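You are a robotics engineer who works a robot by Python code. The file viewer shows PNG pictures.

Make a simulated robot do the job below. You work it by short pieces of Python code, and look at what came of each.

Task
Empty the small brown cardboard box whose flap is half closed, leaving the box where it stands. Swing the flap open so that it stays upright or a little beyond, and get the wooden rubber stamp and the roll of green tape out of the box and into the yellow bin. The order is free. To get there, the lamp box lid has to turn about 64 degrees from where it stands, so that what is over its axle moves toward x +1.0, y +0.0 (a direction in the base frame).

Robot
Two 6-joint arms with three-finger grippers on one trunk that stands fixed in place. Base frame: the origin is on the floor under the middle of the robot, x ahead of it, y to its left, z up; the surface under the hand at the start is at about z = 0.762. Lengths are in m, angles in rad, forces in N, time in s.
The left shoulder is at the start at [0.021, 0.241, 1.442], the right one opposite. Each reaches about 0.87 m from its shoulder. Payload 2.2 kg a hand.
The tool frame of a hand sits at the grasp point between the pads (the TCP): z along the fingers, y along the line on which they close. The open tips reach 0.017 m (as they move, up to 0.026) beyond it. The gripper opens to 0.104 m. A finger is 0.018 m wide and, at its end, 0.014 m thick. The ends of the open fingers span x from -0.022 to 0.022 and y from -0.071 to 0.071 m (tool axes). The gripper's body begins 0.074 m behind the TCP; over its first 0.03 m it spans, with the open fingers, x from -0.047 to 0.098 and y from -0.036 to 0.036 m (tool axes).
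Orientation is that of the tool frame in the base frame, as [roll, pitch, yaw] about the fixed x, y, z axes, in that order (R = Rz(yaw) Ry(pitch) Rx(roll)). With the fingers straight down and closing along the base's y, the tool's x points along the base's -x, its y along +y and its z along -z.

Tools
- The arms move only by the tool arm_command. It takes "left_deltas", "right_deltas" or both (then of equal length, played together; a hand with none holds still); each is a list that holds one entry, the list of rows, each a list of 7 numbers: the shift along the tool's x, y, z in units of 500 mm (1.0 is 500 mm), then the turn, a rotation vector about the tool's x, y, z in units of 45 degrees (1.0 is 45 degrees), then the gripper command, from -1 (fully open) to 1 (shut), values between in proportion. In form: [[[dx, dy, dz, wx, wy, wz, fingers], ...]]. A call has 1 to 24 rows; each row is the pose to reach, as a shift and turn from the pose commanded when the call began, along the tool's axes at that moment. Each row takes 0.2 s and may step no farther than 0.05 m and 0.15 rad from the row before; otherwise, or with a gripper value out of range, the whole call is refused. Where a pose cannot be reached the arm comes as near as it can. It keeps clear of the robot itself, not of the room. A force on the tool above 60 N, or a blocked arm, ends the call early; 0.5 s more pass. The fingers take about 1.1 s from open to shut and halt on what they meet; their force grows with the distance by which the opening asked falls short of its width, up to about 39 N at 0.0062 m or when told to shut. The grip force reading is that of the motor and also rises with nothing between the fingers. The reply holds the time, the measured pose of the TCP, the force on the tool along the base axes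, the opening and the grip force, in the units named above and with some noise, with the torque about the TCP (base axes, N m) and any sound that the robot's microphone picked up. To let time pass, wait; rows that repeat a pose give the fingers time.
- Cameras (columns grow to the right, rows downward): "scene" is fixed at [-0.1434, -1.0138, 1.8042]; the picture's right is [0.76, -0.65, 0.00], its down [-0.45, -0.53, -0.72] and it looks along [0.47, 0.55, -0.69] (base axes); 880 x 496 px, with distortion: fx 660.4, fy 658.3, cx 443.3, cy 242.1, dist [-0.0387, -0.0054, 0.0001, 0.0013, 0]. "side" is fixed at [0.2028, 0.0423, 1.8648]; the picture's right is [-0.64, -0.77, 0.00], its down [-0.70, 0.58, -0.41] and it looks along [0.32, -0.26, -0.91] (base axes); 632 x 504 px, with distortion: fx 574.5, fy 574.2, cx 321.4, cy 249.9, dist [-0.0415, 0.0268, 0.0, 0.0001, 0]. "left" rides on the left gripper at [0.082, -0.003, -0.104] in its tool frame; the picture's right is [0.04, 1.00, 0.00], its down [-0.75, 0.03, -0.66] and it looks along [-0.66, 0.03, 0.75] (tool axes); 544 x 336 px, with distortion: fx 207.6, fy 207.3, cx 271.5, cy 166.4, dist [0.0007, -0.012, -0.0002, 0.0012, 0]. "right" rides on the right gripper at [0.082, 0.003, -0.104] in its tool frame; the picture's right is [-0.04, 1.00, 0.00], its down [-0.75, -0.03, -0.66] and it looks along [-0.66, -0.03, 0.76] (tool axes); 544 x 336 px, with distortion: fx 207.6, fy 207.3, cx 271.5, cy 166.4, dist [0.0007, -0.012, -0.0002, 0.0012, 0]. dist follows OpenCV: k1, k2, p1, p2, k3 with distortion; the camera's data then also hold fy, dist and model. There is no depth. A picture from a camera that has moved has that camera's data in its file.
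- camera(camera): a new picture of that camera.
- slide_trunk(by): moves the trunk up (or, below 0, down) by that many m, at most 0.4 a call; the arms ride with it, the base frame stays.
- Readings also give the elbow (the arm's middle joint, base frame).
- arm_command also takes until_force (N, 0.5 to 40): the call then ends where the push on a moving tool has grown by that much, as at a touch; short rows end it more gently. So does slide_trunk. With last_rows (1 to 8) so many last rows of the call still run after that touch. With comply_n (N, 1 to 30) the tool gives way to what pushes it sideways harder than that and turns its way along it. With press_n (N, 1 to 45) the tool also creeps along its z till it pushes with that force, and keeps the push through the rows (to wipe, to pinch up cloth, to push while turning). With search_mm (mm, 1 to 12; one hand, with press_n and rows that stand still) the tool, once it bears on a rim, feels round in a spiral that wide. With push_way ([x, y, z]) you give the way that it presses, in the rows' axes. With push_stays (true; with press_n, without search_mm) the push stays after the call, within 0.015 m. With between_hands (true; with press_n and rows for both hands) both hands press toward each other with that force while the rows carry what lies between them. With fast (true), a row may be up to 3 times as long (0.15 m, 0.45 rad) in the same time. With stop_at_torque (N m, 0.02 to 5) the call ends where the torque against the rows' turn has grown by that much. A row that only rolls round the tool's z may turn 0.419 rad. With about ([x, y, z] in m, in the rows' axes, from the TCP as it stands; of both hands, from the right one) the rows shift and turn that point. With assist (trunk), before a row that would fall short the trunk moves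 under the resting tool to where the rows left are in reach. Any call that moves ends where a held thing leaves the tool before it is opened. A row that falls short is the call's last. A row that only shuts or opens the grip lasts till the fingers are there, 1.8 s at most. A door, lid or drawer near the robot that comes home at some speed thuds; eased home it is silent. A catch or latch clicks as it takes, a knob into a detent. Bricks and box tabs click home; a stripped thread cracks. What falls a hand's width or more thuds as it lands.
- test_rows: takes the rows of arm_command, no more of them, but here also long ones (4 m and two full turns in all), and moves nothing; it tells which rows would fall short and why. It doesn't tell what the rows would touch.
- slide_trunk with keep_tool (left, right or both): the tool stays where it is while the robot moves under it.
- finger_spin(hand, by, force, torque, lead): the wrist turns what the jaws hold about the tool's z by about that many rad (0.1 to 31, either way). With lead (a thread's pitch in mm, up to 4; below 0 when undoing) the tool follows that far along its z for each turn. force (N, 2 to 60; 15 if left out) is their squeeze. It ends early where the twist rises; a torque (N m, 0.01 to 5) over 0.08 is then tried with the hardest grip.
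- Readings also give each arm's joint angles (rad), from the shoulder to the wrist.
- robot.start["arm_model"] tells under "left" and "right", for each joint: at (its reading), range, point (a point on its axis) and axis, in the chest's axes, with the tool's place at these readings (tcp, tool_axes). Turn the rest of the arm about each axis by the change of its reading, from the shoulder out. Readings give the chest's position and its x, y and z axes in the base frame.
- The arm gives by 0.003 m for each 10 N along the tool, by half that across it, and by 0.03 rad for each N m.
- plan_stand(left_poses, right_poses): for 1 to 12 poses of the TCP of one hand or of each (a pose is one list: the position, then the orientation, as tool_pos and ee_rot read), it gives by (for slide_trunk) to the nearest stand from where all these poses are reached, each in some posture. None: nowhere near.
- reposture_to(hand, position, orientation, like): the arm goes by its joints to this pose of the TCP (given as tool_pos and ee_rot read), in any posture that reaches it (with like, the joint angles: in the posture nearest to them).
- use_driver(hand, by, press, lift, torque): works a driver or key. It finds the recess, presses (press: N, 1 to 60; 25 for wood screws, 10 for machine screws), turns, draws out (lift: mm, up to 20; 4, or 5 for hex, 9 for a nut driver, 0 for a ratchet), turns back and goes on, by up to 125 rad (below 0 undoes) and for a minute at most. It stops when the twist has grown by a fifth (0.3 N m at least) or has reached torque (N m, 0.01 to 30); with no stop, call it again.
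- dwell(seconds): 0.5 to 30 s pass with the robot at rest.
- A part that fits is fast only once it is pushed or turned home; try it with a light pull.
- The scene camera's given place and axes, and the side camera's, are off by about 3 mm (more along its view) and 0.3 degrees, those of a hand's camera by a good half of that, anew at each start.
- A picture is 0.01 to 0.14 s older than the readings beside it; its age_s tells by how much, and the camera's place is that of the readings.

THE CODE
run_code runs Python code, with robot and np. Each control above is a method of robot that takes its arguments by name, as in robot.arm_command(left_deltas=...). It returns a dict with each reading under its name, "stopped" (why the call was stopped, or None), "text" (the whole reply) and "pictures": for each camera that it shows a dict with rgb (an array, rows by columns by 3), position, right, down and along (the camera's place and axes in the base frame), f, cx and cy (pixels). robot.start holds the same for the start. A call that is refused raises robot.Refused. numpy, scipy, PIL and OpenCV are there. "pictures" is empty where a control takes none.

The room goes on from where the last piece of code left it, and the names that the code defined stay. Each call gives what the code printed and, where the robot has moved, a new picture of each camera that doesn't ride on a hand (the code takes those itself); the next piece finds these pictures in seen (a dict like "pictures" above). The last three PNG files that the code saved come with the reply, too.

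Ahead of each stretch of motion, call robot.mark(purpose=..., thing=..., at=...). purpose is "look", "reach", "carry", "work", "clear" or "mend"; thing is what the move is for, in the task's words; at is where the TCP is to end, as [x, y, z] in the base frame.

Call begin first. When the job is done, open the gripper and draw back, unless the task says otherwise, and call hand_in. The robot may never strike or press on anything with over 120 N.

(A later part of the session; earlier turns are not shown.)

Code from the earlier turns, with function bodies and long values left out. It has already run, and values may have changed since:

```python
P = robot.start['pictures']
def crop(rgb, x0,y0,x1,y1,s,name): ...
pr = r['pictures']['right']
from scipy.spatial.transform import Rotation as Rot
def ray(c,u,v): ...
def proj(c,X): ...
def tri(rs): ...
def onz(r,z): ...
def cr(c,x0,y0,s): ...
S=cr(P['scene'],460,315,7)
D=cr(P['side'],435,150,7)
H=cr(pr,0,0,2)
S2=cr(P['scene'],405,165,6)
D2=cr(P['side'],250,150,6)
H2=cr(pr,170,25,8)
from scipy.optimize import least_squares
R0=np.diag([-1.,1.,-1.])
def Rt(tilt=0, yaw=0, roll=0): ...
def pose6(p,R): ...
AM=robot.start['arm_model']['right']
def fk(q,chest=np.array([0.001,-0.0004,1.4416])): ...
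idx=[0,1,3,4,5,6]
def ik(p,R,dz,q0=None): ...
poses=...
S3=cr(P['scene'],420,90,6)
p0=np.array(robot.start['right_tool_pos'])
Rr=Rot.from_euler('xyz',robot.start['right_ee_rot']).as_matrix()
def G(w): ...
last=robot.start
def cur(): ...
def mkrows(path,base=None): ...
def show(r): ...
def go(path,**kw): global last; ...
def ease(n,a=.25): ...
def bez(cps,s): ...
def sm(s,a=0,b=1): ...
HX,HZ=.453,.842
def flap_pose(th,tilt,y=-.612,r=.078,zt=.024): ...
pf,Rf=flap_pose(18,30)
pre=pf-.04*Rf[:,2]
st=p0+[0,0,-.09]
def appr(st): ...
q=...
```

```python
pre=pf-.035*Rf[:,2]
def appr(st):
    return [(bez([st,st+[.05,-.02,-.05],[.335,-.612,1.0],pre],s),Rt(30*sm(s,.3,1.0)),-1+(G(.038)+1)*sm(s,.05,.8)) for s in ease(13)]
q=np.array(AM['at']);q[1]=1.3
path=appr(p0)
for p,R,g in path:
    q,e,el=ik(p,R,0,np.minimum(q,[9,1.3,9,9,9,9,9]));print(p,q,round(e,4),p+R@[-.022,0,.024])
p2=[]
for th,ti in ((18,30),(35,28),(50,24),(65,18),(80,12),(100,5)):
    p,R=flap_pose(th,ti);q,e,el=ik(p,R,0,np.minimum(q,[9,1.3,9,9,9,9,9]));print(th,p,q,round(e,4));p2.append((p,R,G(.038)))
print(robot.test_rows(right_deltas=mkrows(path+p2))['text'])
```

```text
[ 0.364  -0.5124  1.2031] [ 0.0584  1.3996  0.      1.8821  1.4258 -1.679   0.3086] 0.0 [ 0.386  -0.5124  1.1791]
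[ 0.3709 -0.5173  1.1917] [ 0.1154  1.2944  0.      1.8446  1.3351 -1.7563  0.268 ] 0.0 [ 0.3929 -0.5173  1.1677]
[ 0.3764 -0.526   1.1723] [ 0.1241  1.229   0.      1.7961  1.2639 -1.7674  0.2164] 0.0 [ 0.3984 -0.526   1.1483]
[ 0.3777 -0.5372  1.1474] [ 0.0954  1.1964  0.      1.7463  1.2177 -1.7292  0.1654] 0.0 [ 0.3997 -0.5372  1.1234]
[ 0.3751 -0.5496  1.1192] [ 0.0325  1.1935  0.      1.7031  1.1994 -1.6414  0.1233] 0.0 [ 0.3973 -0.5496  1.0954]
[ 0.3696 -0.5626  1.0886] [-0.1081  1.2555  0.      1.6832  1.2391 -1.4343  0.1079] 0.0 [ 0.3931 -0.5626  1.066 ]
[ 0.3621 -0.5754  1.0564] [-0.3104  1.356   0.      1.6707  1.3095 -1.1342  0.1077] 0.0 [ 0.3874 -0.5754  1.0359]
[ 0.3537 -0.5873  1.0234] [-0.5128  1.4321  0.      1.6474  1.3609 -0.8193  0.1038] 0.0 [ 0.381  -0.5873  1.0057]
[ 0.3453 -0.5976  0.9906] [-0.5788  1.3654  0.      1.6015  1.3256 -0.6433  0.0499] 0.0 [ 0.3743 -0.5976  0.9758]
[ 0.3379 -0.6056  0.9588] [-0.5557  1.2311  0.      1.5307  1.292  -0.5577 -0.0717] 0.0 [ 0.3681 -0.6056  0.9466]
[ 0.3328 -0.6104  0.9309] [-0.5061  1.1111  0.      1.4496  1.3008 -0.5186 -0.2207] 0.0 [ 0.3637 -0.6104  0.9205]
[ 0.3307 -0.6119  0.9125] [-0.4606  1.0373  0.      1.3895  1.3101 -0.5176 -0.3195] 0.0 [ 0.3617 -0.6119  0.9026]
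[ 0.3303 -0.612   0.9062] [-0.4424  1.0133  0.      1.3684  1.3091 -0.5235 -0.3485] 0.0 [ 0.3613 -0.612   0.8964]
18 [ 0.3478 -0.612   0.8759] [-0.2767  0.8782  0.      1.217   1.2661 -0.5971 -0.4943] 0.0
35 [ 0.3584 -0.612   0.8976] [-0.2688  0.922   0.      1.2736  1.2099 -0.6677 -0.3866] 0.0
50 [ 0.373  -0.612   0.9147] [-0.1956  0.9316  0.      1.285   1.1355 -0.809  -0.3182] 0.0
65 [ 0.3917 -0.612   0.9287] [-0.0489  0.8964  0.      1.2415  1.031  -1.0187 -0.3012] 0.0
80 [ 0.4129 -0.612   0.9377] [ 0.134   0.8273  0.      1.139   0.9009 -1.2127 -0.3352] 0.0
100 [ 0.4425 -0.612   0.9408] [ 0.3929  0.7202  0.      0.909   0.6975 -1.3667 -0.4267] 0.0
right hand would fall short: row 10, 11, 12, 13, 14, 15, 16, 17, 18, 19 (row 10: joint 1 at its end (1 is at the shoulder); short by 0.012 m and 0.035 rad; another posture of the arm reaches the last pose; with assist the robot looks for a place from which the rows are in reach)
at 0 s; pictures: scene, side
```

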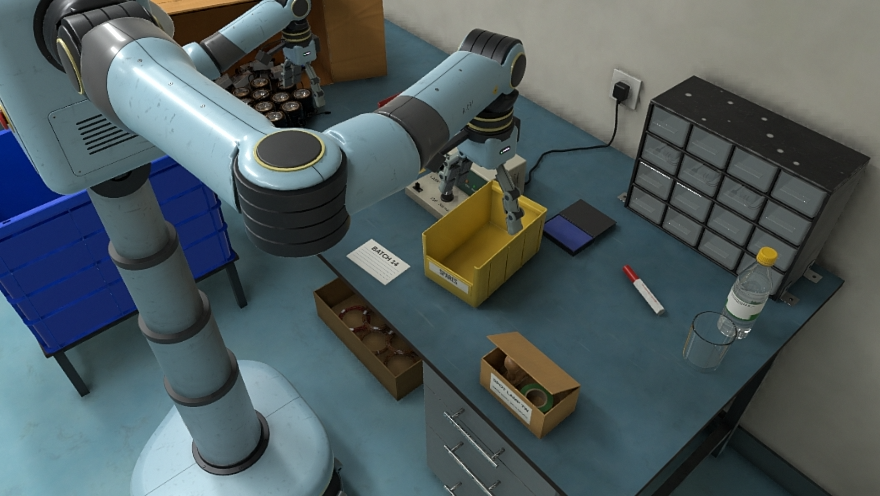

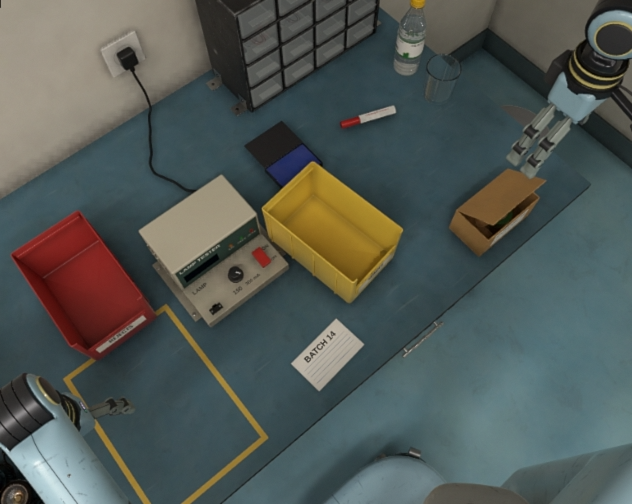

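```python
def appr(st,bow,t0,tilt,c2,n=13):
    pf,Rf=flap_pose(18,tilt);pre=pf-.035*Rf[:,2]+[-.003,0,0]
    return [(bez([st,st+bow,c2,pre],s),Rt(tilt*sm(s,t0,1.0)),-1+(G(.038)+1)*sm(s,.05,.8)) for s in ease(n)]
for bow,t0,tilt,c2 in (([.08,-.02,-.08],.45,30,[.335,-.612,.98]),([.03,0,-.12],.45,30,[.345,-.6,.98]),([.08,0,-.12],.45,26,[.335,-.6,.98]),([.0,0.02,-.12],.45,26,[.345,-.6,.98])):
    path=appr(p0,bow,t0,tilt,c2)
    q=np.array(AM['at']);qs=[]
    for p,R,g in path:
        q,e,el=ik(p,R,0,np.minimum(q,[9,1.3,9,9,9,9,9]));qs.append(q[:2].round(2).tolist())
    print(qs)
    try: print(robot.test_rows(right_deltas=mkrows(path+p2))['text'])
    except AssertionError as e: print(e)
```

```text
[[0.08, 1.36], [0.16, 1.22], [0.18, 1.13], [0.17, 1.08], [0.13, 1.06], [0.08, 1.04], [-0.02, 1.07], [-0.19, 1.13], [-0.37, 1.18], [-0.47, 1.16], [-0.49, 1.09], [-0.47, 1.04], [-0.46, 1.02]]
right hand would fall short: row 10, 11, 12, 13, 14, 15, 16, 17, 18, 19 (row 10: joint 1 at its end (1 is at the shoulder); short by 0.027 m and 0.105 rad; another posture of the arm reaches the last pose; with assist the robot looks for a place from which the rows are in reach)
[[0.03, 1.41], [0.06, 1.31], [0.05, 1.22], [0.02, 1.16], [-0.0, 1.11], [-0.03, 1.07], [-0.1, 1.08], [-0.24, 1.13], [-0.38, 1.17], [-0.47, 1.15], [-0.48, 1.09], [-0.47, 1.04], [-0.46, 1.02]]
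right hand would fall short: row 10, 11, 12, 13, 14, 15, 16, 17, 18, 19 (row 10: joint 1 at its end (1 is at the shoulder); short by 0.029 m and 0.122 rad; another posture of the arm reaches the last pose; with assist the robot looks for a place from which the rows are in reach)
[[0.08, 1.35], [0.15, 1.2], [0.17, 1.09], [0.15, 1.03], [0.11, 1.01], [0.07, 0.99], [-0.02, 1.02], [-0.16, 1.08], [-0.31, 1.13], [-0.41, 1.13], [-0.44, 1.08], [-0.42, 1.04], [-0.41, 1.02]]
right hand would fall short: row 9, 10, 11, 12, 13, 14, 15, 16, 17, 18, 19 (row 9: joint 1 at its end (1 is at the shoulder); short by 0.007 m and 0.017 rad; another posture of the arm reaches the last pose; with assist the robot looks for a place from which the rows are in reach)
[[0.0, 1.45], [-0.01, 1.39], [-0.04, 1.32], [-0.07, 1.25], [-0.09, 1.19], [-0.1, 1.13], [-0.16, 1.12], [-0.26, 1.15], [-0.37, 1.16], [-0.43, 1.14], [-0.44, 1.08], [-0.42, 1.04], [-0.41, 1.02]]
every row is in reach
at 0 s; pictures: scene, side
```

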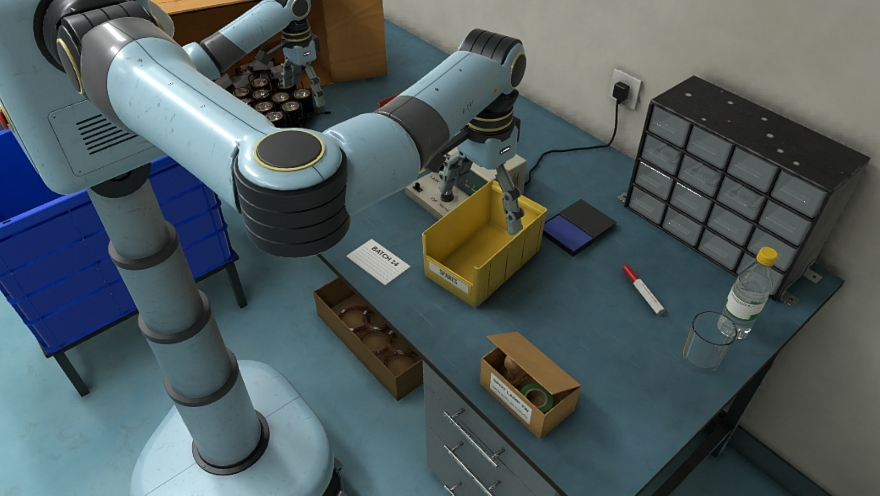

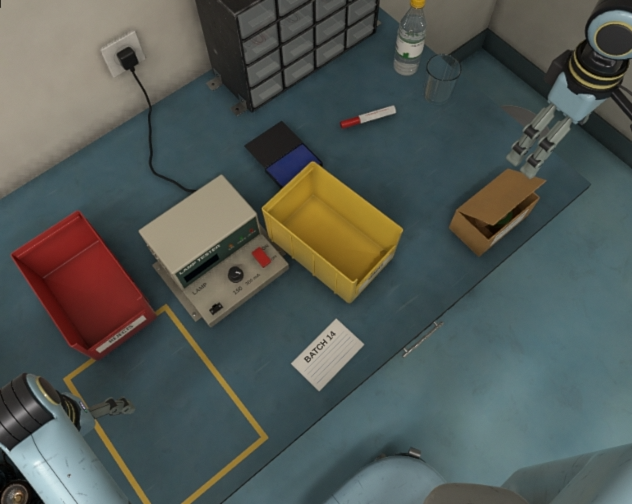

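```python
for bow,n in (([0,.02,-.12],13),([0,.02,-.12],18),([0,.04,-.12],13),([0,.04,-.12],18),([-.005,.03,-.12],14),([.005,.03,-.12],14),([0,0,-.12],14),([0,-.02,-.12],14),([.012,.03,-.12],14)):
    path=appr(p0,bow,.45,28,[.342,-.6,.98],n)
    print(bow,n,robot.test_rows(right_deltas=mkrows(path+p2))['text'][:90])
qa=np.array(robot.start['right_joint angles']);qb=ik(path[-1][0],path[-1][1],0,[-.4,1,0,1.4,1.3,-.5,-.3])[0]
for s in np.linspace(0,1,11):
    p,R,_=fk(qa+(qb-qa)*s);print(p,p+R@[-.022,0,.024],R[:,2])
```

```text
[0, 0.02, -0.12] 13 every row is in reach
[0, 0.02, -0.12] 18 every row is in reach
[0, 0.04, -0.12] 13 every row is in reach
[0, 0.04, -0.12] 18 every row is in reach
[-0.005, 0.03, -0.12] 14 every row is in reach
[0.005, 0.03, -0.12] 14 every row is in reach
[0, 0, -0.12] 14 every row is in reach
[0, -0.02, -0.12] 14 every row is in reach
[0.012, 0.03, -0.12] 14 every row is in reach
[ 0.3604 -0.5107  1.2076] [ 0.3825 -0.5107  1.1837] [ 0.0029 -0.0006 -1.    ]
[ 0.3741 -0.5153  1.1796] [ 0.3975 -0.514   1.1571] [ 0.0626  0.051  -0.9967]
[ 0.3849 -0.5217  1.151 ] [ 0.4097 -0.5194  1.13  ] [ 0.1221  0.0911 -0.9883]
[ 0.3925 -0.5298  1.1218] [ 0.4185 -0.5269  1.1023] [ 0.1804  0.1188 -0.9764]
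[ 0.3965 -0.5393  1.0919] [ 0.4236 -0.5362  1.074 ] [ 0.2365  0.134  -0.9623]
[ 0.3966 -0.5502  1.0614] [ 0.4246 -0.5472  1.0451] [ 0.2893  0.1371 -0.9474]
[ 0.3924 -0.562   1.0305] [ 0.4212 -0.5594  1.0155] [ 0.3376  0.1286 -0.9325]
[ 0.3836 -0.5746  0.9994] [ 0.4131 -0.5724  0.9857] [ 0.3805  0.1093 -0.9183]
[ 0.3701 -0.5874  0.9683] [ 0.4001 -0.5859  0.9557] [ 0.4171  0.0806 -0.9053]
[ 0.3518 -0.6     0.9377] [ 0.3822 -0.5992  0.926 ] [ 0.4469  0.0436 -0.8935]
[ 0.3287 -0.612   0.9079] [ 0.3594 -0.612   0.897 ] [ 0.4695 -0.     -0.8829]
at 0 s; pictures: scene, side
```

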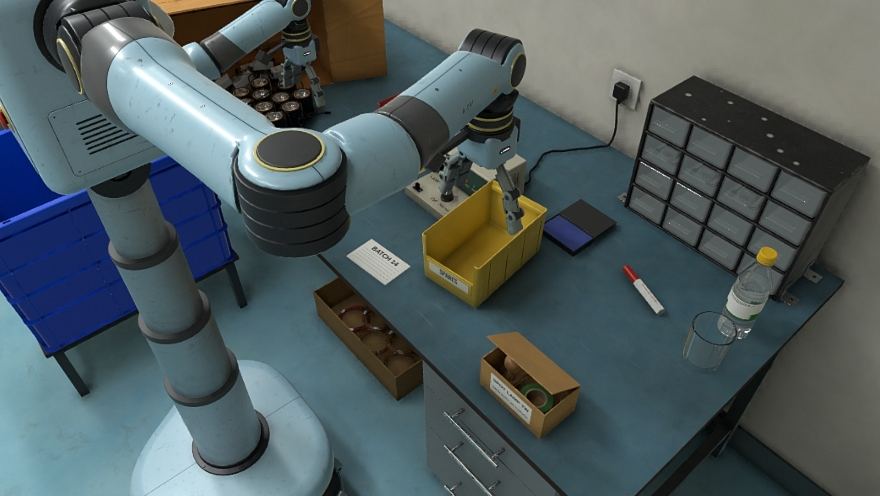

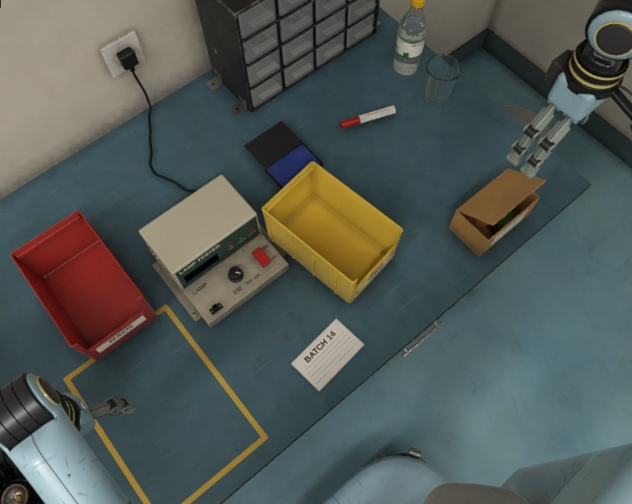

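```python
path=appr(p0,[0,0,-.12],.45,28,[.338,-.605,.98],14)
robot.mark(purpose='reach',thing='flap of the small brown cardboard box',at=[float(x) for x in flap_pose(18,28)[0]])
r=go(path[:7])
h1=robot.camera(camera='right')['pictures']['right']
s1=robot.camera(camera='scene')['pictures']['scene'];d1=robot.camera(camera='side')['pictures']['side'];pose1=cur()
if r['stopped'] is None and r['right_joint angles'][1]<1.45:
    r=go(path[7:])
h2=robot.camera(camera='right')['pictures']['right'];pose2=cur()
crop(h1['rgb'],0,0,544,336,2,'a.png');crop(h2['rgb'],0,0,544,336,2,'b.png')
```

```text
t 1.9 stopped None
  right_tool_pos [0.3489, -0.5582, 1.0408]
  right_ee_rot [3.14, 0.005, -3.14]
  right_contact_force [0.7, -0.2, 1.0]
  right_torque [-0.03, 0.01, 0.0]
  right_gripper_width 0.0619
  right_grasp_force 0.0
  right_joint angles [-0.136, 1.147, 0.0, 1.653, 1.138, -1.461, 0.073]
  chest position [0.0009, -0.0004, 1.4416]
  left_tool_pos [0.5009, 0.2402, 0.9893]
["right joints allow a turn about the tool's z of: [2.793, -2.967]"]
t 4.0 stopped None
  right_tool_pos [0.3267, -0.6109, 0.9055]
  right_ee_rot [3.141, 0.493, 3.141]
  right_contact_force [-0.1, 0.0, 0.5]
  right_torque [0.04, -0.02, 0.0]
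  right_gripper_width 0.0378
  right_grasp_force 0.1
  right_joint angles [-0.44, 1.019, 0.0, 1.375, 1.285, -0.555, -0.319]
  chest position [0.0009, -0.0005, 1.4416]
  left_tool_pos [0.5007, 0.2403, 0.9892]
["right joints allow a turn about the tool's z of: [3.316, -2.618]"]
at 4 s; pictures: scene, side, a.png, b.png
```

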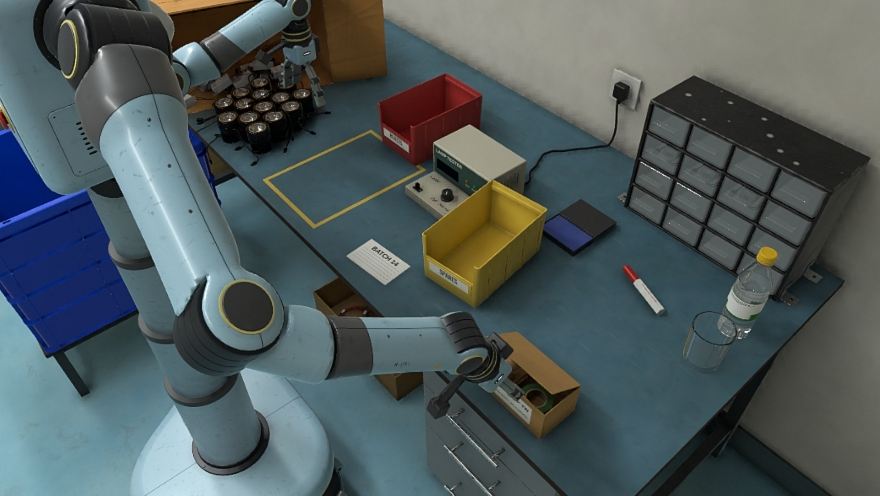

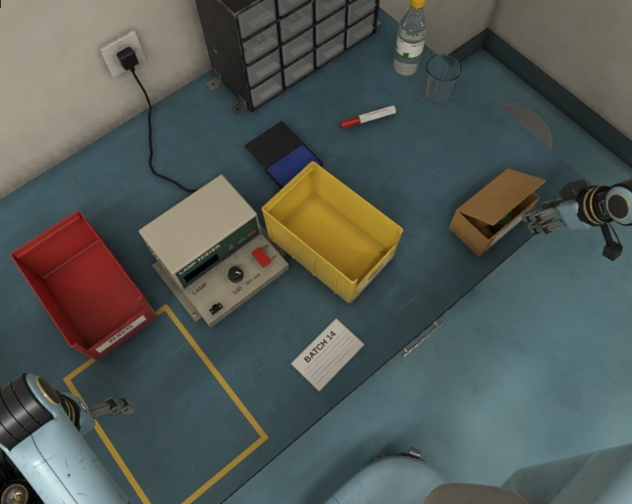

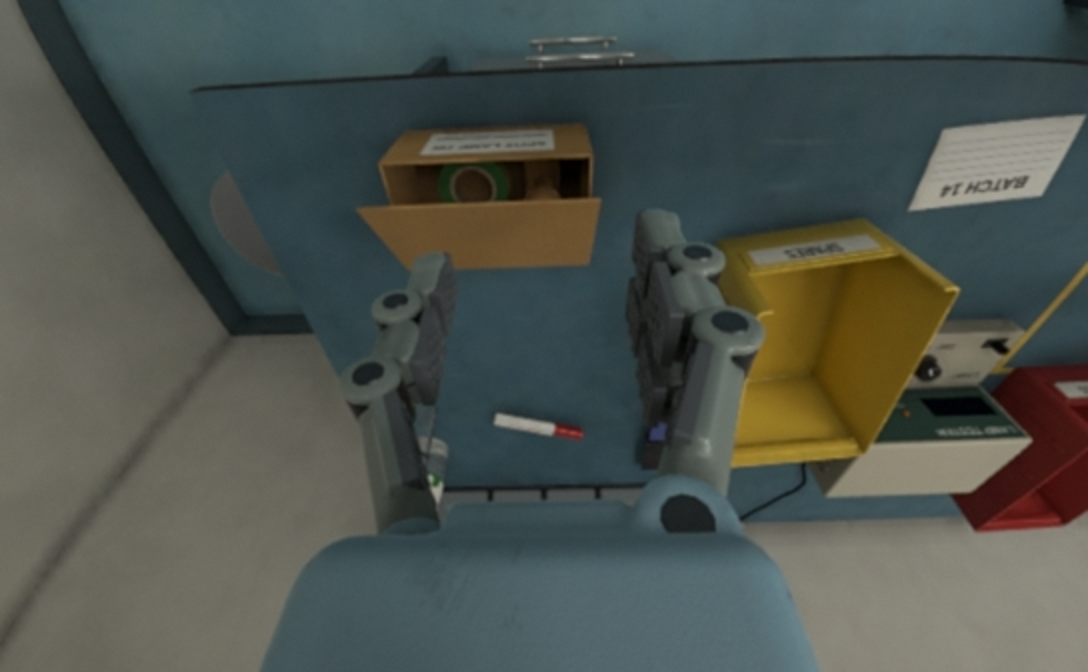

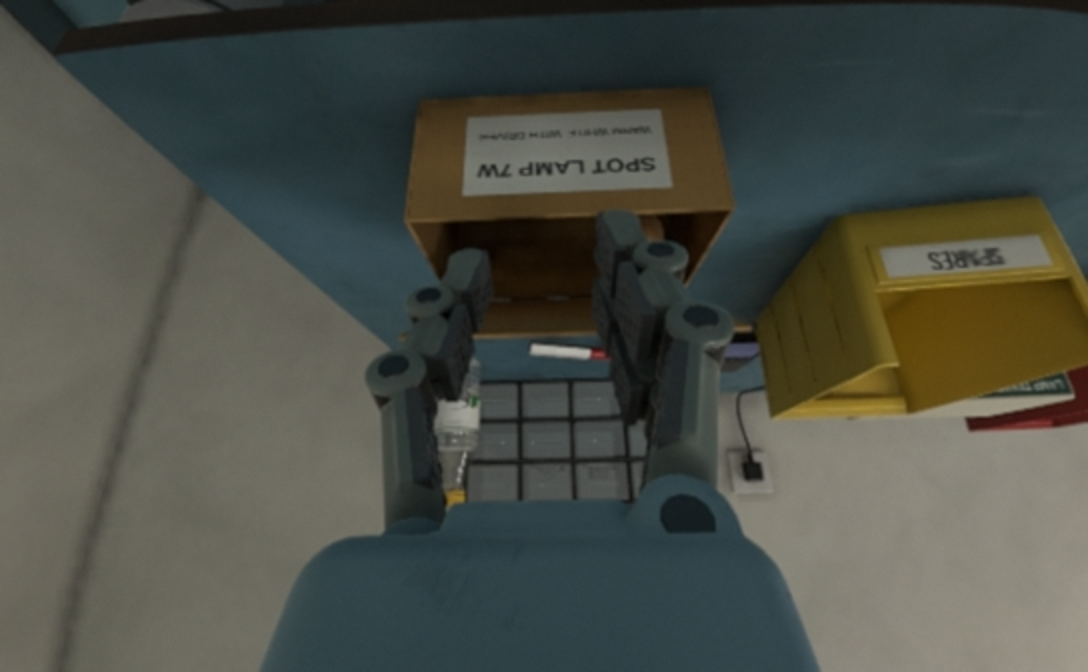

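```python
def tool_on_x(c,pose,u,v,x,s=2):
    o,d=cr(c,0,0,s)(u,v);p,R=pose;o=R.T@(o-p);d=R.T@d
    return o+d*(x-o[0])/d[0]
for k,(u,v,x) in {'s j1':(394,366,.0115),'s j1 out':(366,374,.010),'s j2':(428,296,.0115),'s j2 out':(407,303,.01),'s tip in':(487,251,.009),'s tip out':(450,255,.009),'d j1':(701,317,.0245),'d j1 out':(733,322,.023),'d j2':(660,250,.0245),'d j2 out':(687,255,.023),'d tip in':(598,213,.022),'d tip out':(638,214,.022)}.items():
    print(k,tool_on_x(h2,pose2,u,v,x))
A=cr(h1,0,0,2);B=cr(h2,0,0,2)
print('ft+',*tri([A(592,156),B(735,208)]));print('ft-',*tri([A(379,164),B(404,221)]))
print('fb+',*tri([A(585,125),B(709,89)]));print('fb-',*tri([A(407,131),B(419,100)]))
print('tip+',*tri([A(601,198),B(753,328)]));print('tip-',*tri([A(357,209),B(401,338)]))
crop(h1['rgb'],170,55,310,140,7,'a.png')
crop(seen['side']['rgb'],440,155,632,275,5,'b.png')
crop(seen['scene']['rgb'],420,310,600,450,6,'c.png')
```

```text
s j1 [ 0.0115 -0.0352 -0.0349]
s j1 out [ 0.01   -0.0421 -0.0358]
s j2 [ 0.0115 -0.033  -0.0069]
s j2 out [ 0.01   -0.0393 -0.0079]
s tip in [ 0.009  -0.0193  0.022 ]
s tip out [ 0.009  -0.0318  0.0202]
d j1 [ 0.0245  0.0335 -0.036 ]
d j1 out [ 0.023   0.0404 -0.0362]
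d j2 [ 0.0245  0.0309 -0.0081]
d j2 out [ 0.023   0.038  -0.0086]
d tip in [0.022  0.0178 0.0204]
d tip out [0.022  0.03   0.0186]
ft+ [ 0.3677 -0.5237  0.8395] [0.0, 0.0]
ft- [ 0.367  -0.6767  0.8401] [0.0002, 0.0002]
fb+ [ 0.367  -0.5234  0.7646] [0.0003, 0.0003]
fb- [ 0.3656 -0.6753  0.7648] [0.0004, 0.0004]
tip+ [ 0.3747 -0.5231  0.8958] [0.0004, 0.0004]
tip- [ 0.376  -0.6763  0.8952] [0.0008, 0.0008]
at 4 s; pictures: a.png, b.png, c.png
```

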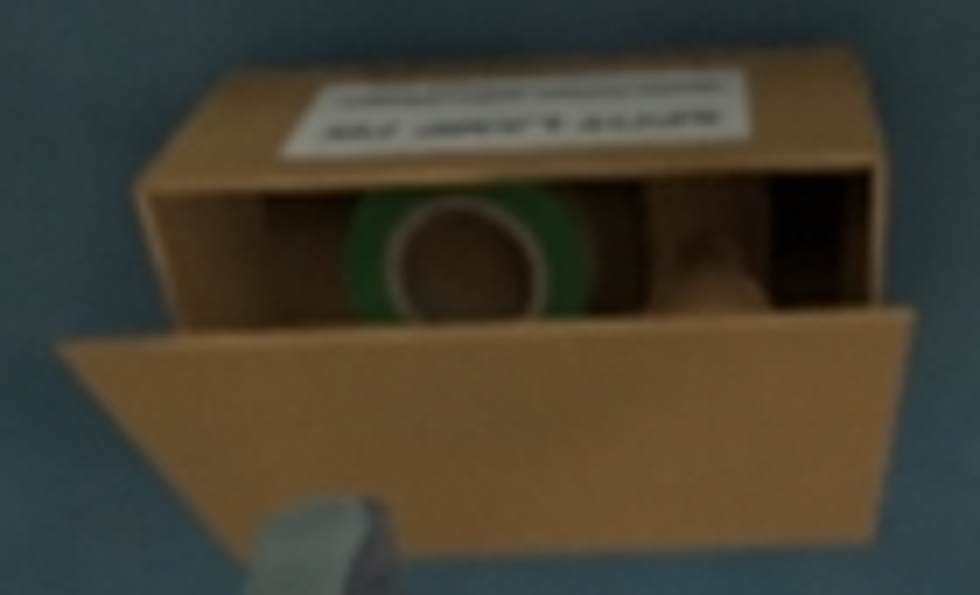

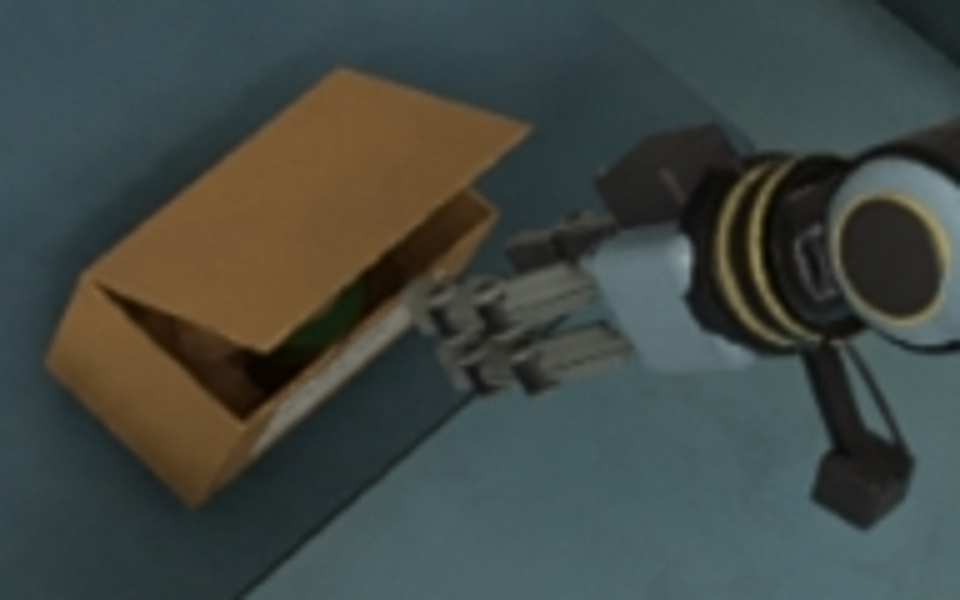

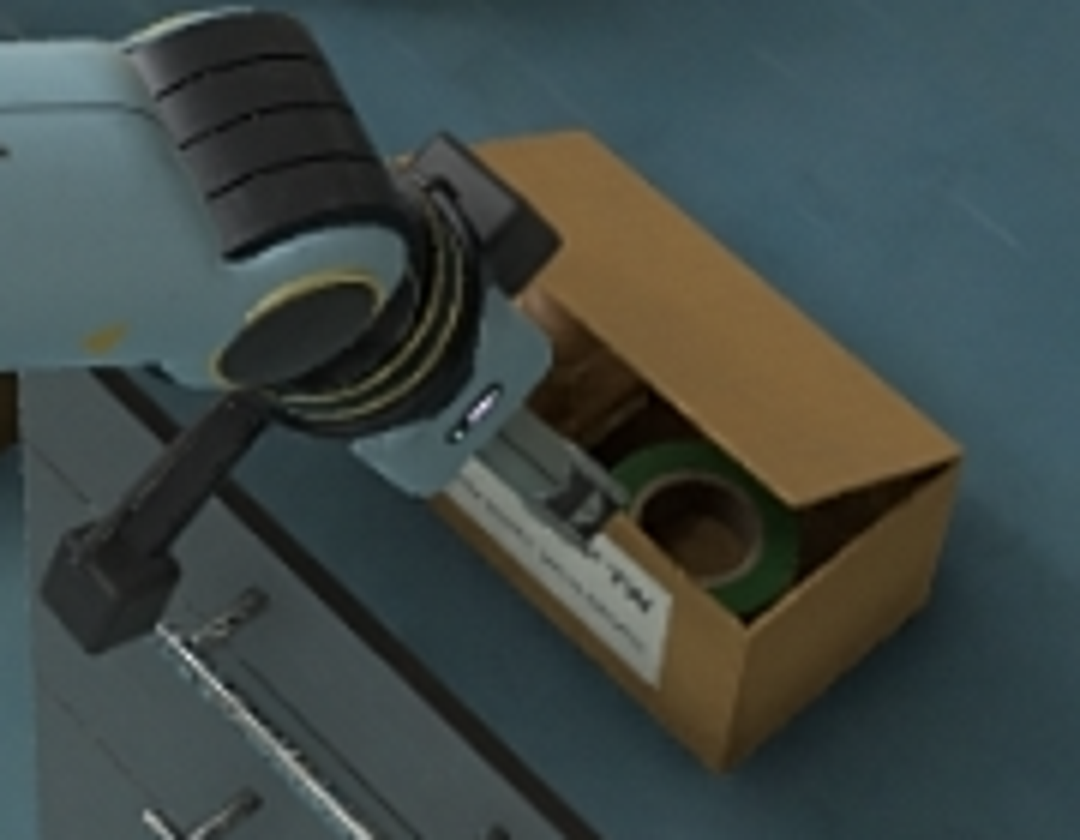

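```python
HX=.454
g=G(.038)
def fp(th,ti): return flap_pose(th,ti,y=-.612,r=.077,zt=.022)
def tiltof(th): return float(np.interp(th,[30,100],[28,5]))
pa,Ra=cur();pb,Rb=fp(19,28)
path=[(bez([pa,pb+[-.012,0,.004],pb],s),Rb,g) for s in (.15,.42,.72,1)]
for th in (23,28,33,38,43,48,53,57,60): path.append((*fp(th,tiltof(th)),g))
robot.mark(purpose='work',thing='flap of the small brown cardboard box',at=[float(x) for x in fp(100,5)[0]])
r=go(path)
h3=robot.camera(camera='right')['pictures']['right'];pose3=cur()
d=robot.camera(camera='side')['pictures']['side'];s=robot.camera(camera='scene')['pictures']['scene']
crop(h3['rgb'],0,0,544,336,2,'a.png');crop(d['rgb'],435,150,565,270,7,'b.png');crop(s['rgb'],460,315,600,450,7,'c.png')
```

```text
t 7.0 stopped None
  right_tool_pos [0.3904, -0.6134, 0.9226]
  right_ee_rot [-3.141, 0.314, -3.142]
  right_contact_force [0.3, 0.5, -0.3]
  right_torque [0.03, -0.03, -0.01]
  right_gripper_width 0.0378
  right_grasp_force 0.0
  right_joint angles [-0.045, 0.887, 0.0, 1.223, 1.03, -1.009, -0.318]
  chest position [0.0012, -0.0004, 1.4416]
  left_tool_pos [0.5009, 0.2402, 0.9891]
["right joints allow a turn about the tool's z of: [3.316, -2.618]"]
at 7 s; pictures: scene, side, a.png, b.png, c.png
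```

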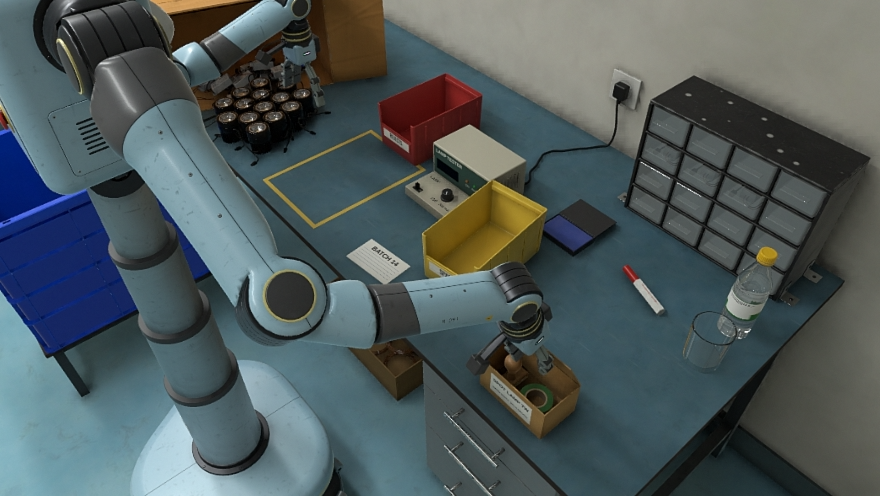

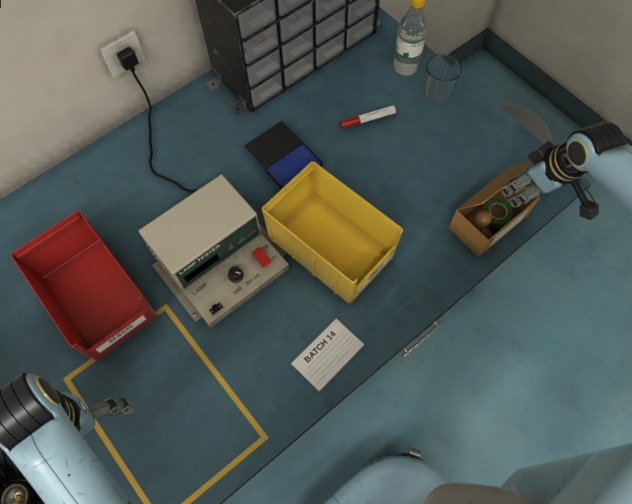

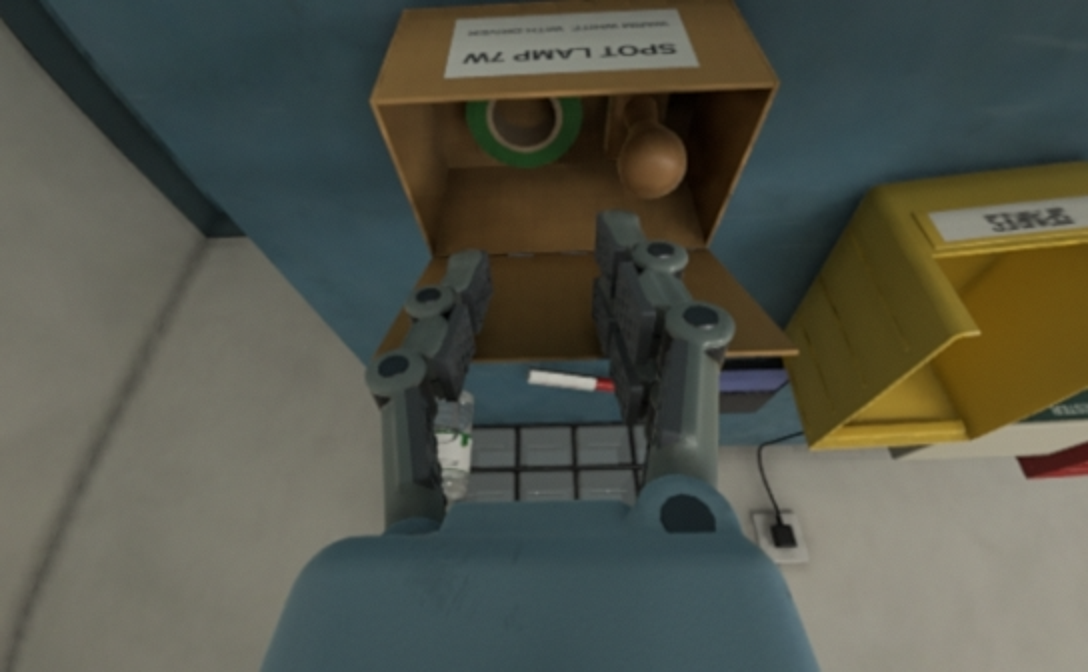

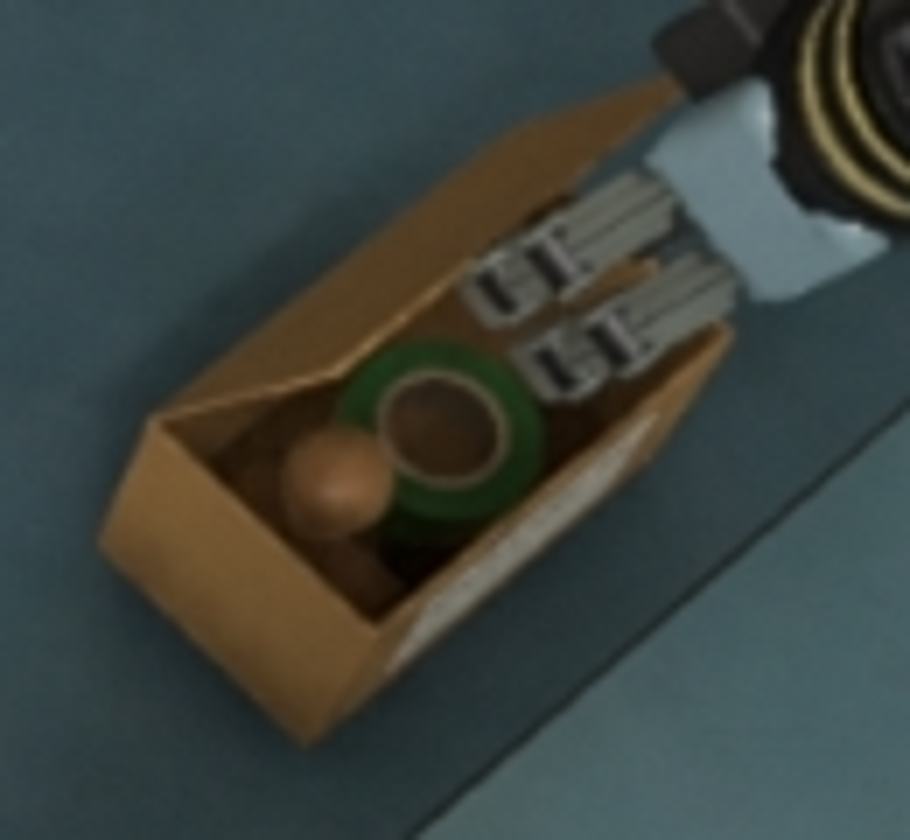

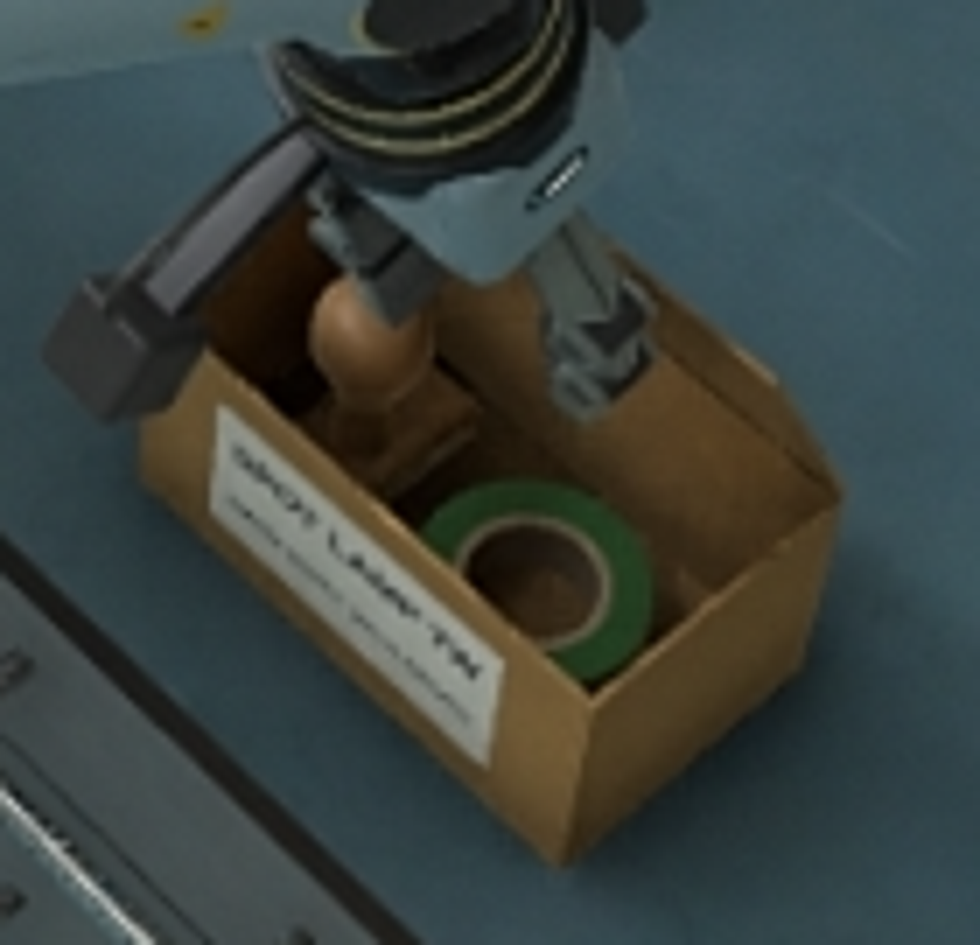

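```python
C3=cr(h3,0,0,2)
def ang(X): return np.degrees(np.arctan2(X[2]-HZ,.453-X[0])),np.hypot(X[2]-HZ,.453-X[0])
X,e=tri([C3(798,352),D(335,374)]);print(X,e,ang(X))
X,e=tri([C3(374,361),S(778,380)]);print(X,e,ang(X))
print('knob',tri([C3(652,160),D(337,483),S(372,337)]))
print('tape',tri([C3(524,116),D(443,428),S(535,580)]))
path=[(*fp(th,tiltof(th)),g) for th in (63,68,73,78,83,88,92,96,99,100)]
r=go(path)
h4=robot.camera(camera='right')['pictures']['right'];pose4=cur()
d=robot.camera(camera='side')['pictures']['side'];s=robot.camera(camera='scene')['pictures']['scene']
crop(h4['rgb'],0,0,544,336,2,'a.png');crop(d['rgb'],435,150,565,270,7,'b.png');crop(s['rgb'],460,315,600,450,7,'c.png')
```

```text
[ 0.4108 -0.5237  0.9267] [0.0013, 0.0013] (np.float64(63.532883629209266), np.float64(0.09465902044106278))
[ 0.4124 -0.6765  0.9264] [0.0007, 0.0007] (np.float64(64.32665202550314), np.float64(0.09365725826641697))
knob (array([ 0.4083, -0.5599,  0.8229]), [0.0013, 0.0013, 0.0011])
tape (array([ 0.4084, -0.6222,  0.7829]), [0.0011, 0.0014, 0.0015])
t 9.3 stopped None
  right_tool_pos [0.4417, -0.6111, 0.9387]
  right_ee_rot [3.138, 0.089, -3.14]
  right_contact_force [-0.2, 0.3, -0.2]
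  right_torque [-0.01, -0.03, -0.02]
  right_gripper_width 0.0378
  right_grasp_force 0.1
  right_joint angles [0.393, 0.721, 0.0, 0.906, 0.705, -1.361, -0.431]
  chest position [0.0008, -0.0005, 1.4416]
  left_tool_pos [0.5007, 0.2402, 0.9892]
["right joints allow a turn about the tool's z of: [3.316, -2.443]"]
at 9 s; pictures: scene, side, a.png, b.png, c.png
```

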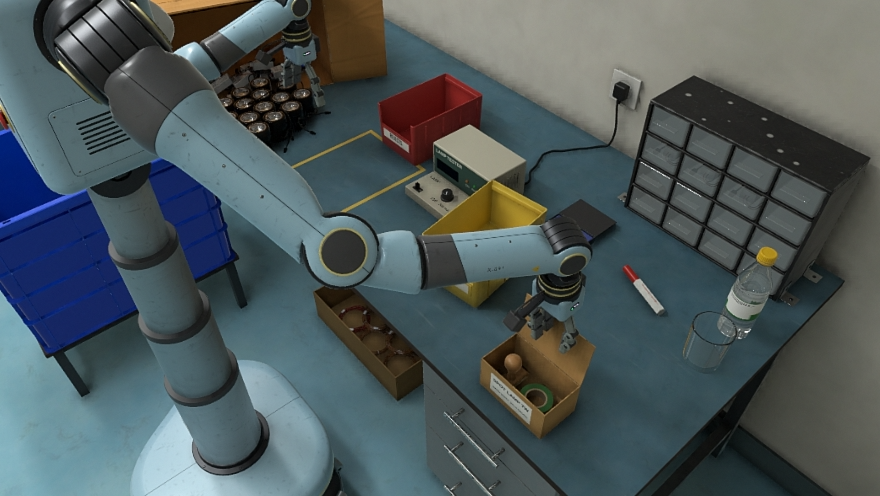

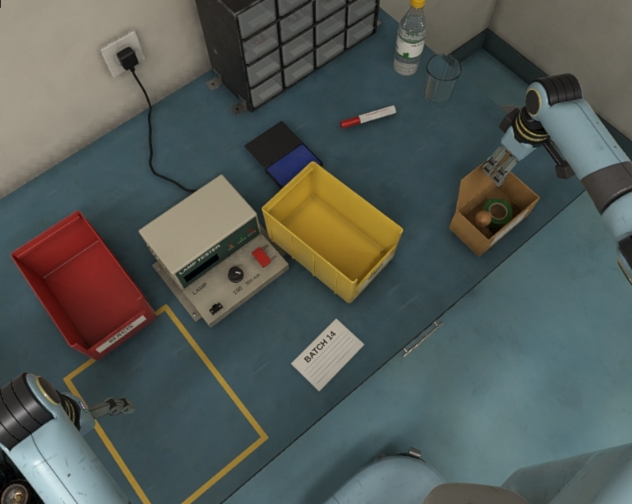

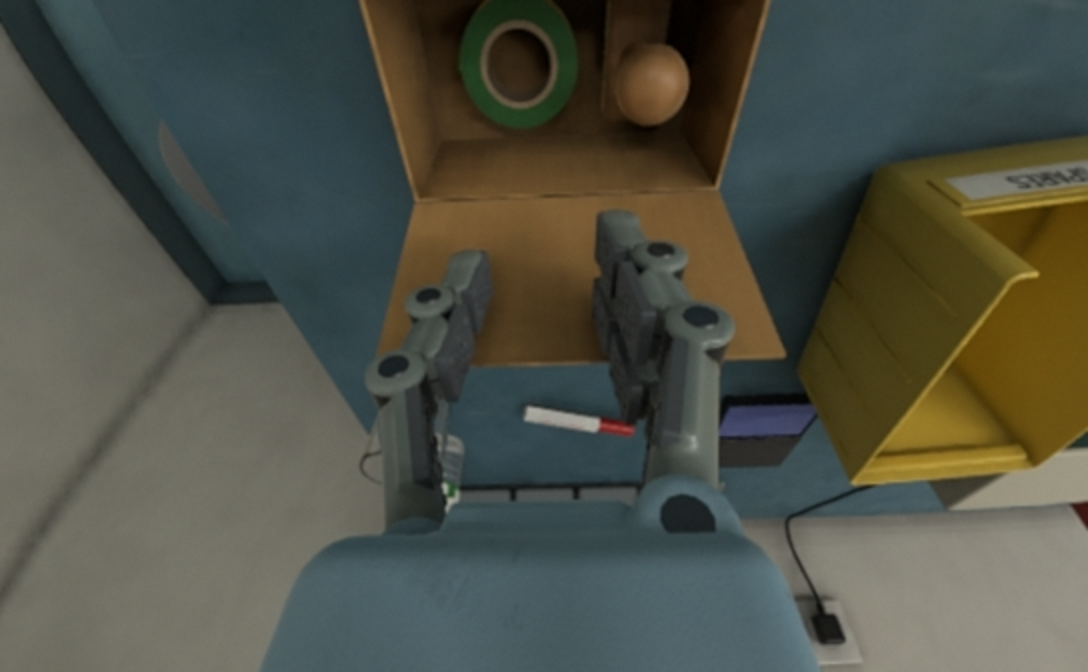

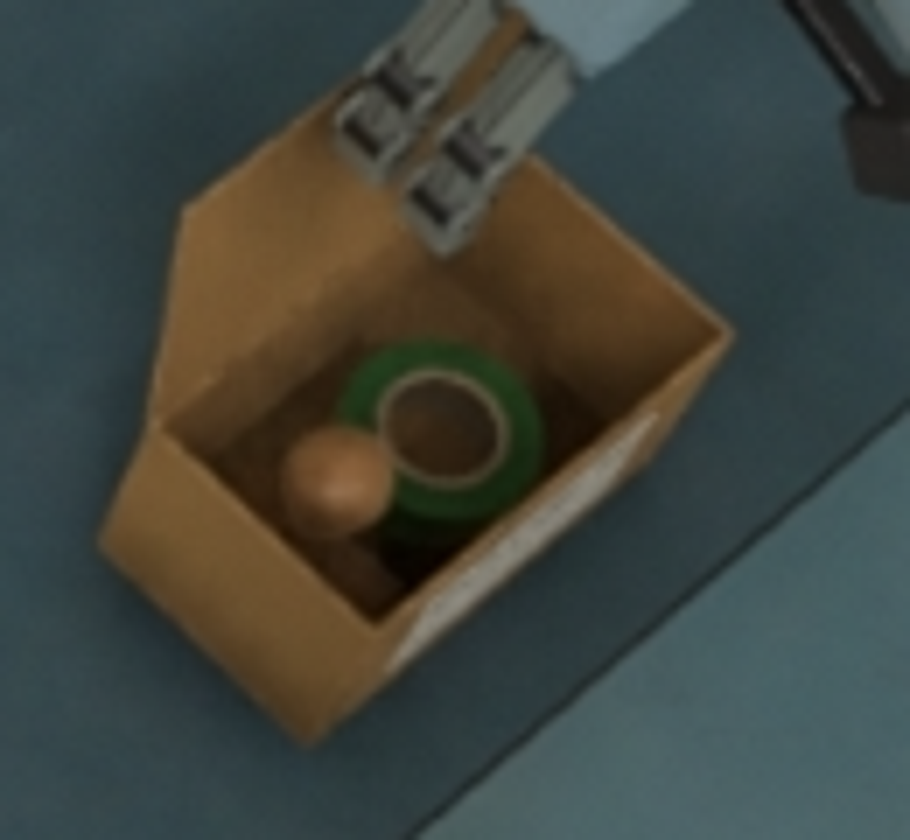

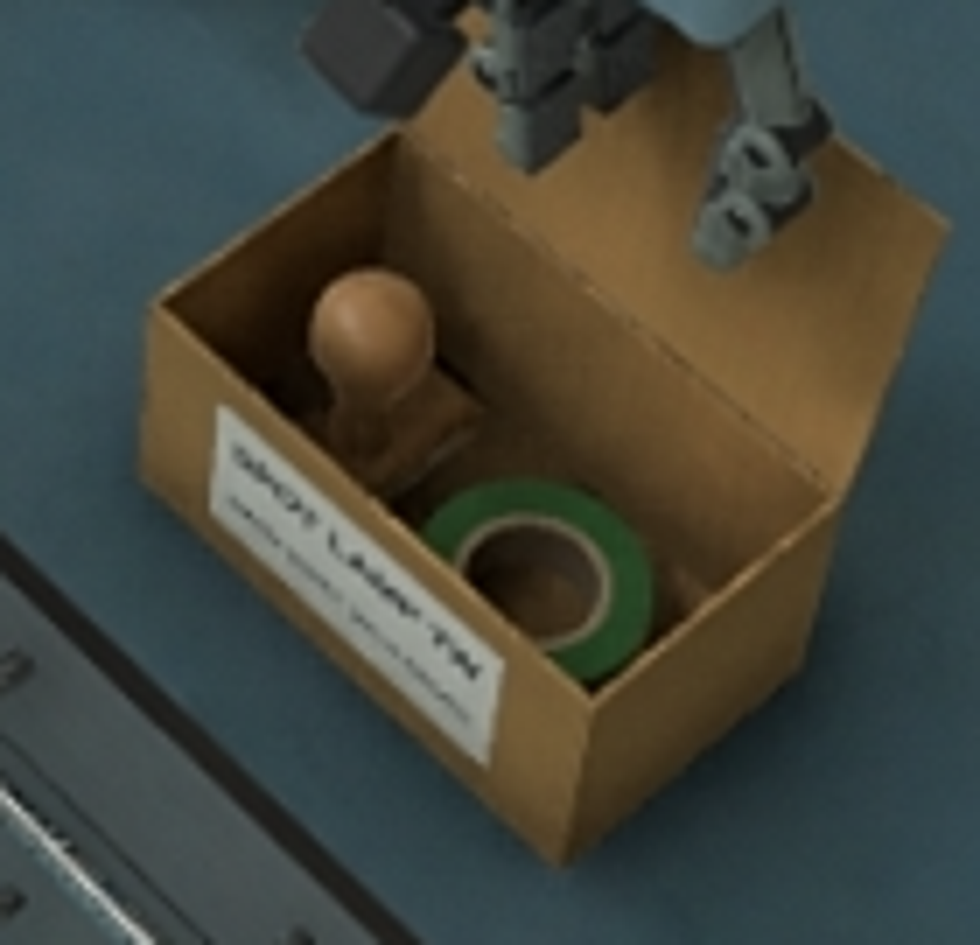

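```python
C4=cr(h4,0,0,2)
X,e=tri([C4(785,357),D(183,210)]);print(X,e,ang(X))
o,dd=S(950,226);X=o+dd*(-.6765-o[1])/dd[1];print(X,ang(X))
print('hinge', tri([C4(719,188),C3(708,247)]),tri([C4(416,202),C3(433,256)]))
print('front', tri([B(735,208),C3(779,85),A(592,156)]),tri([B(404,221),C3(370,102),A(379,164)]))
kn,e=tri([C3(652,160),C4(652,84),D(337,483),S(372,333)]);print('knob',kn,e, tri([C3(652,160),C4(652,84)]))
def rad(r,X): o,d=r;return np.linalg.norm(np.cross(X-o,d))
k2=tri([C3(652,160),C4(652,84)])[0]
print([round(rad(x,k2),4) for x in (C4(615,84),C4(690,82),C4(652,43),C4(650,126),C3(618,160),C3(687,160),C3(652,198))])
tp,e=tri([C3(524,116),C4(519,64),D(443,428),S(535,580)]);print('tape',tp,e,tri([C3(524,118),C4(519,66)]))
for n,uv in {'o-':(460,62),'o+':(578,62),'oback':(520,129),'i-':(488,64),'i+':(551,64),'ifront':(519,28),'iback':(520,101)}.items(): print(n,onz(C4(*uv),.783))
print('base',onz(C4(606,118),.783),onz(C4(610,2),.783),onz(C4(670,2),.783),onz(S(480,410),.783))
im=h4['rgb'][0:110,170:400].astype(float);im=(255*(im/255)**.65).astype(np.uint8);crop(im,0,0,230,110,5,'a.png')
im=s['rgb'].astype(float);im=(255*(im/255)**.6).astype(np.uint8);crop(im,490,340,570,420,12,'b.png')
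im=h3['rgb'][20:130,170:400].astype(float);im=(255*(im/255)**.65).astype(np.uint8);crop(im,0,0,230,110,5,'c.png')
```

```text
[ 0.4703 -0.5233  0.9362] [0.0015, 0.0015] (np.float64(100.41656697755505), np.float64(0.0957507849087632))
[ 0.4705 -0.6765  0.9355] (np.float64(100.58075712153328), np.float64(0.09508024815505131))
hinge (array([ 0.4564, -0.5227,  0.8363]), [0.0004, 0.0004]) (array([ 0.4589, -0.6793,  0.8336]), [0.0001, 0.0001])
front (array([ 0.3672, -0.5239,  0.8393]), [0.0005, 0.001, 0.0006]) (array([ 0.3662, -0.6768,  0.8404]), [0.0006, 0.0012, 0.0007])
knob [ 0.4093 -0.5599  0.8229] [0.0013, 0.0019, 0.0021, 0.0017] (array([ 0.4127, -0.5594,  0.8175]), [0.0002, 0.0002])
[np.float64(0.0169), np.float64(0.0171), np.float64(0.0161), np.float64(0.0177), np.float64(0.0168), np.float64(0.0163), np.float64(0.018)]
tape [ 0.409  -0.6223  0.7825] [0.0011, 0.0011, 0.0018, 0.0012] (array([ 0.412 , -0.6232,  0.7783]), [0.0003, 0.0003])
o- [ 0.4078 -0.6534  0.783 ]
o+ [ 0.4104 -0.5916  0.783 ]
oback [ 0.4427 -0.6246  0.783 ]
i- [ 0.4093 -0.6389  0.783 ]
i+ [ 0.4107 -0.6058  0.783 ]
ifront [ 0.3944 -0.6214  0.783 ]
iback [ 0.4278 -0.6234  0.783 ]
base [ 0.4387 -0.575   0.783 ] [ 0.3858 -0.5768  0.783 ] [ 0.3868 -0.5478  0.783 ] [ 0.4369 -0.5758  0.783 ]
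at 9 s; pictures: a.png, b.png, c.png
```

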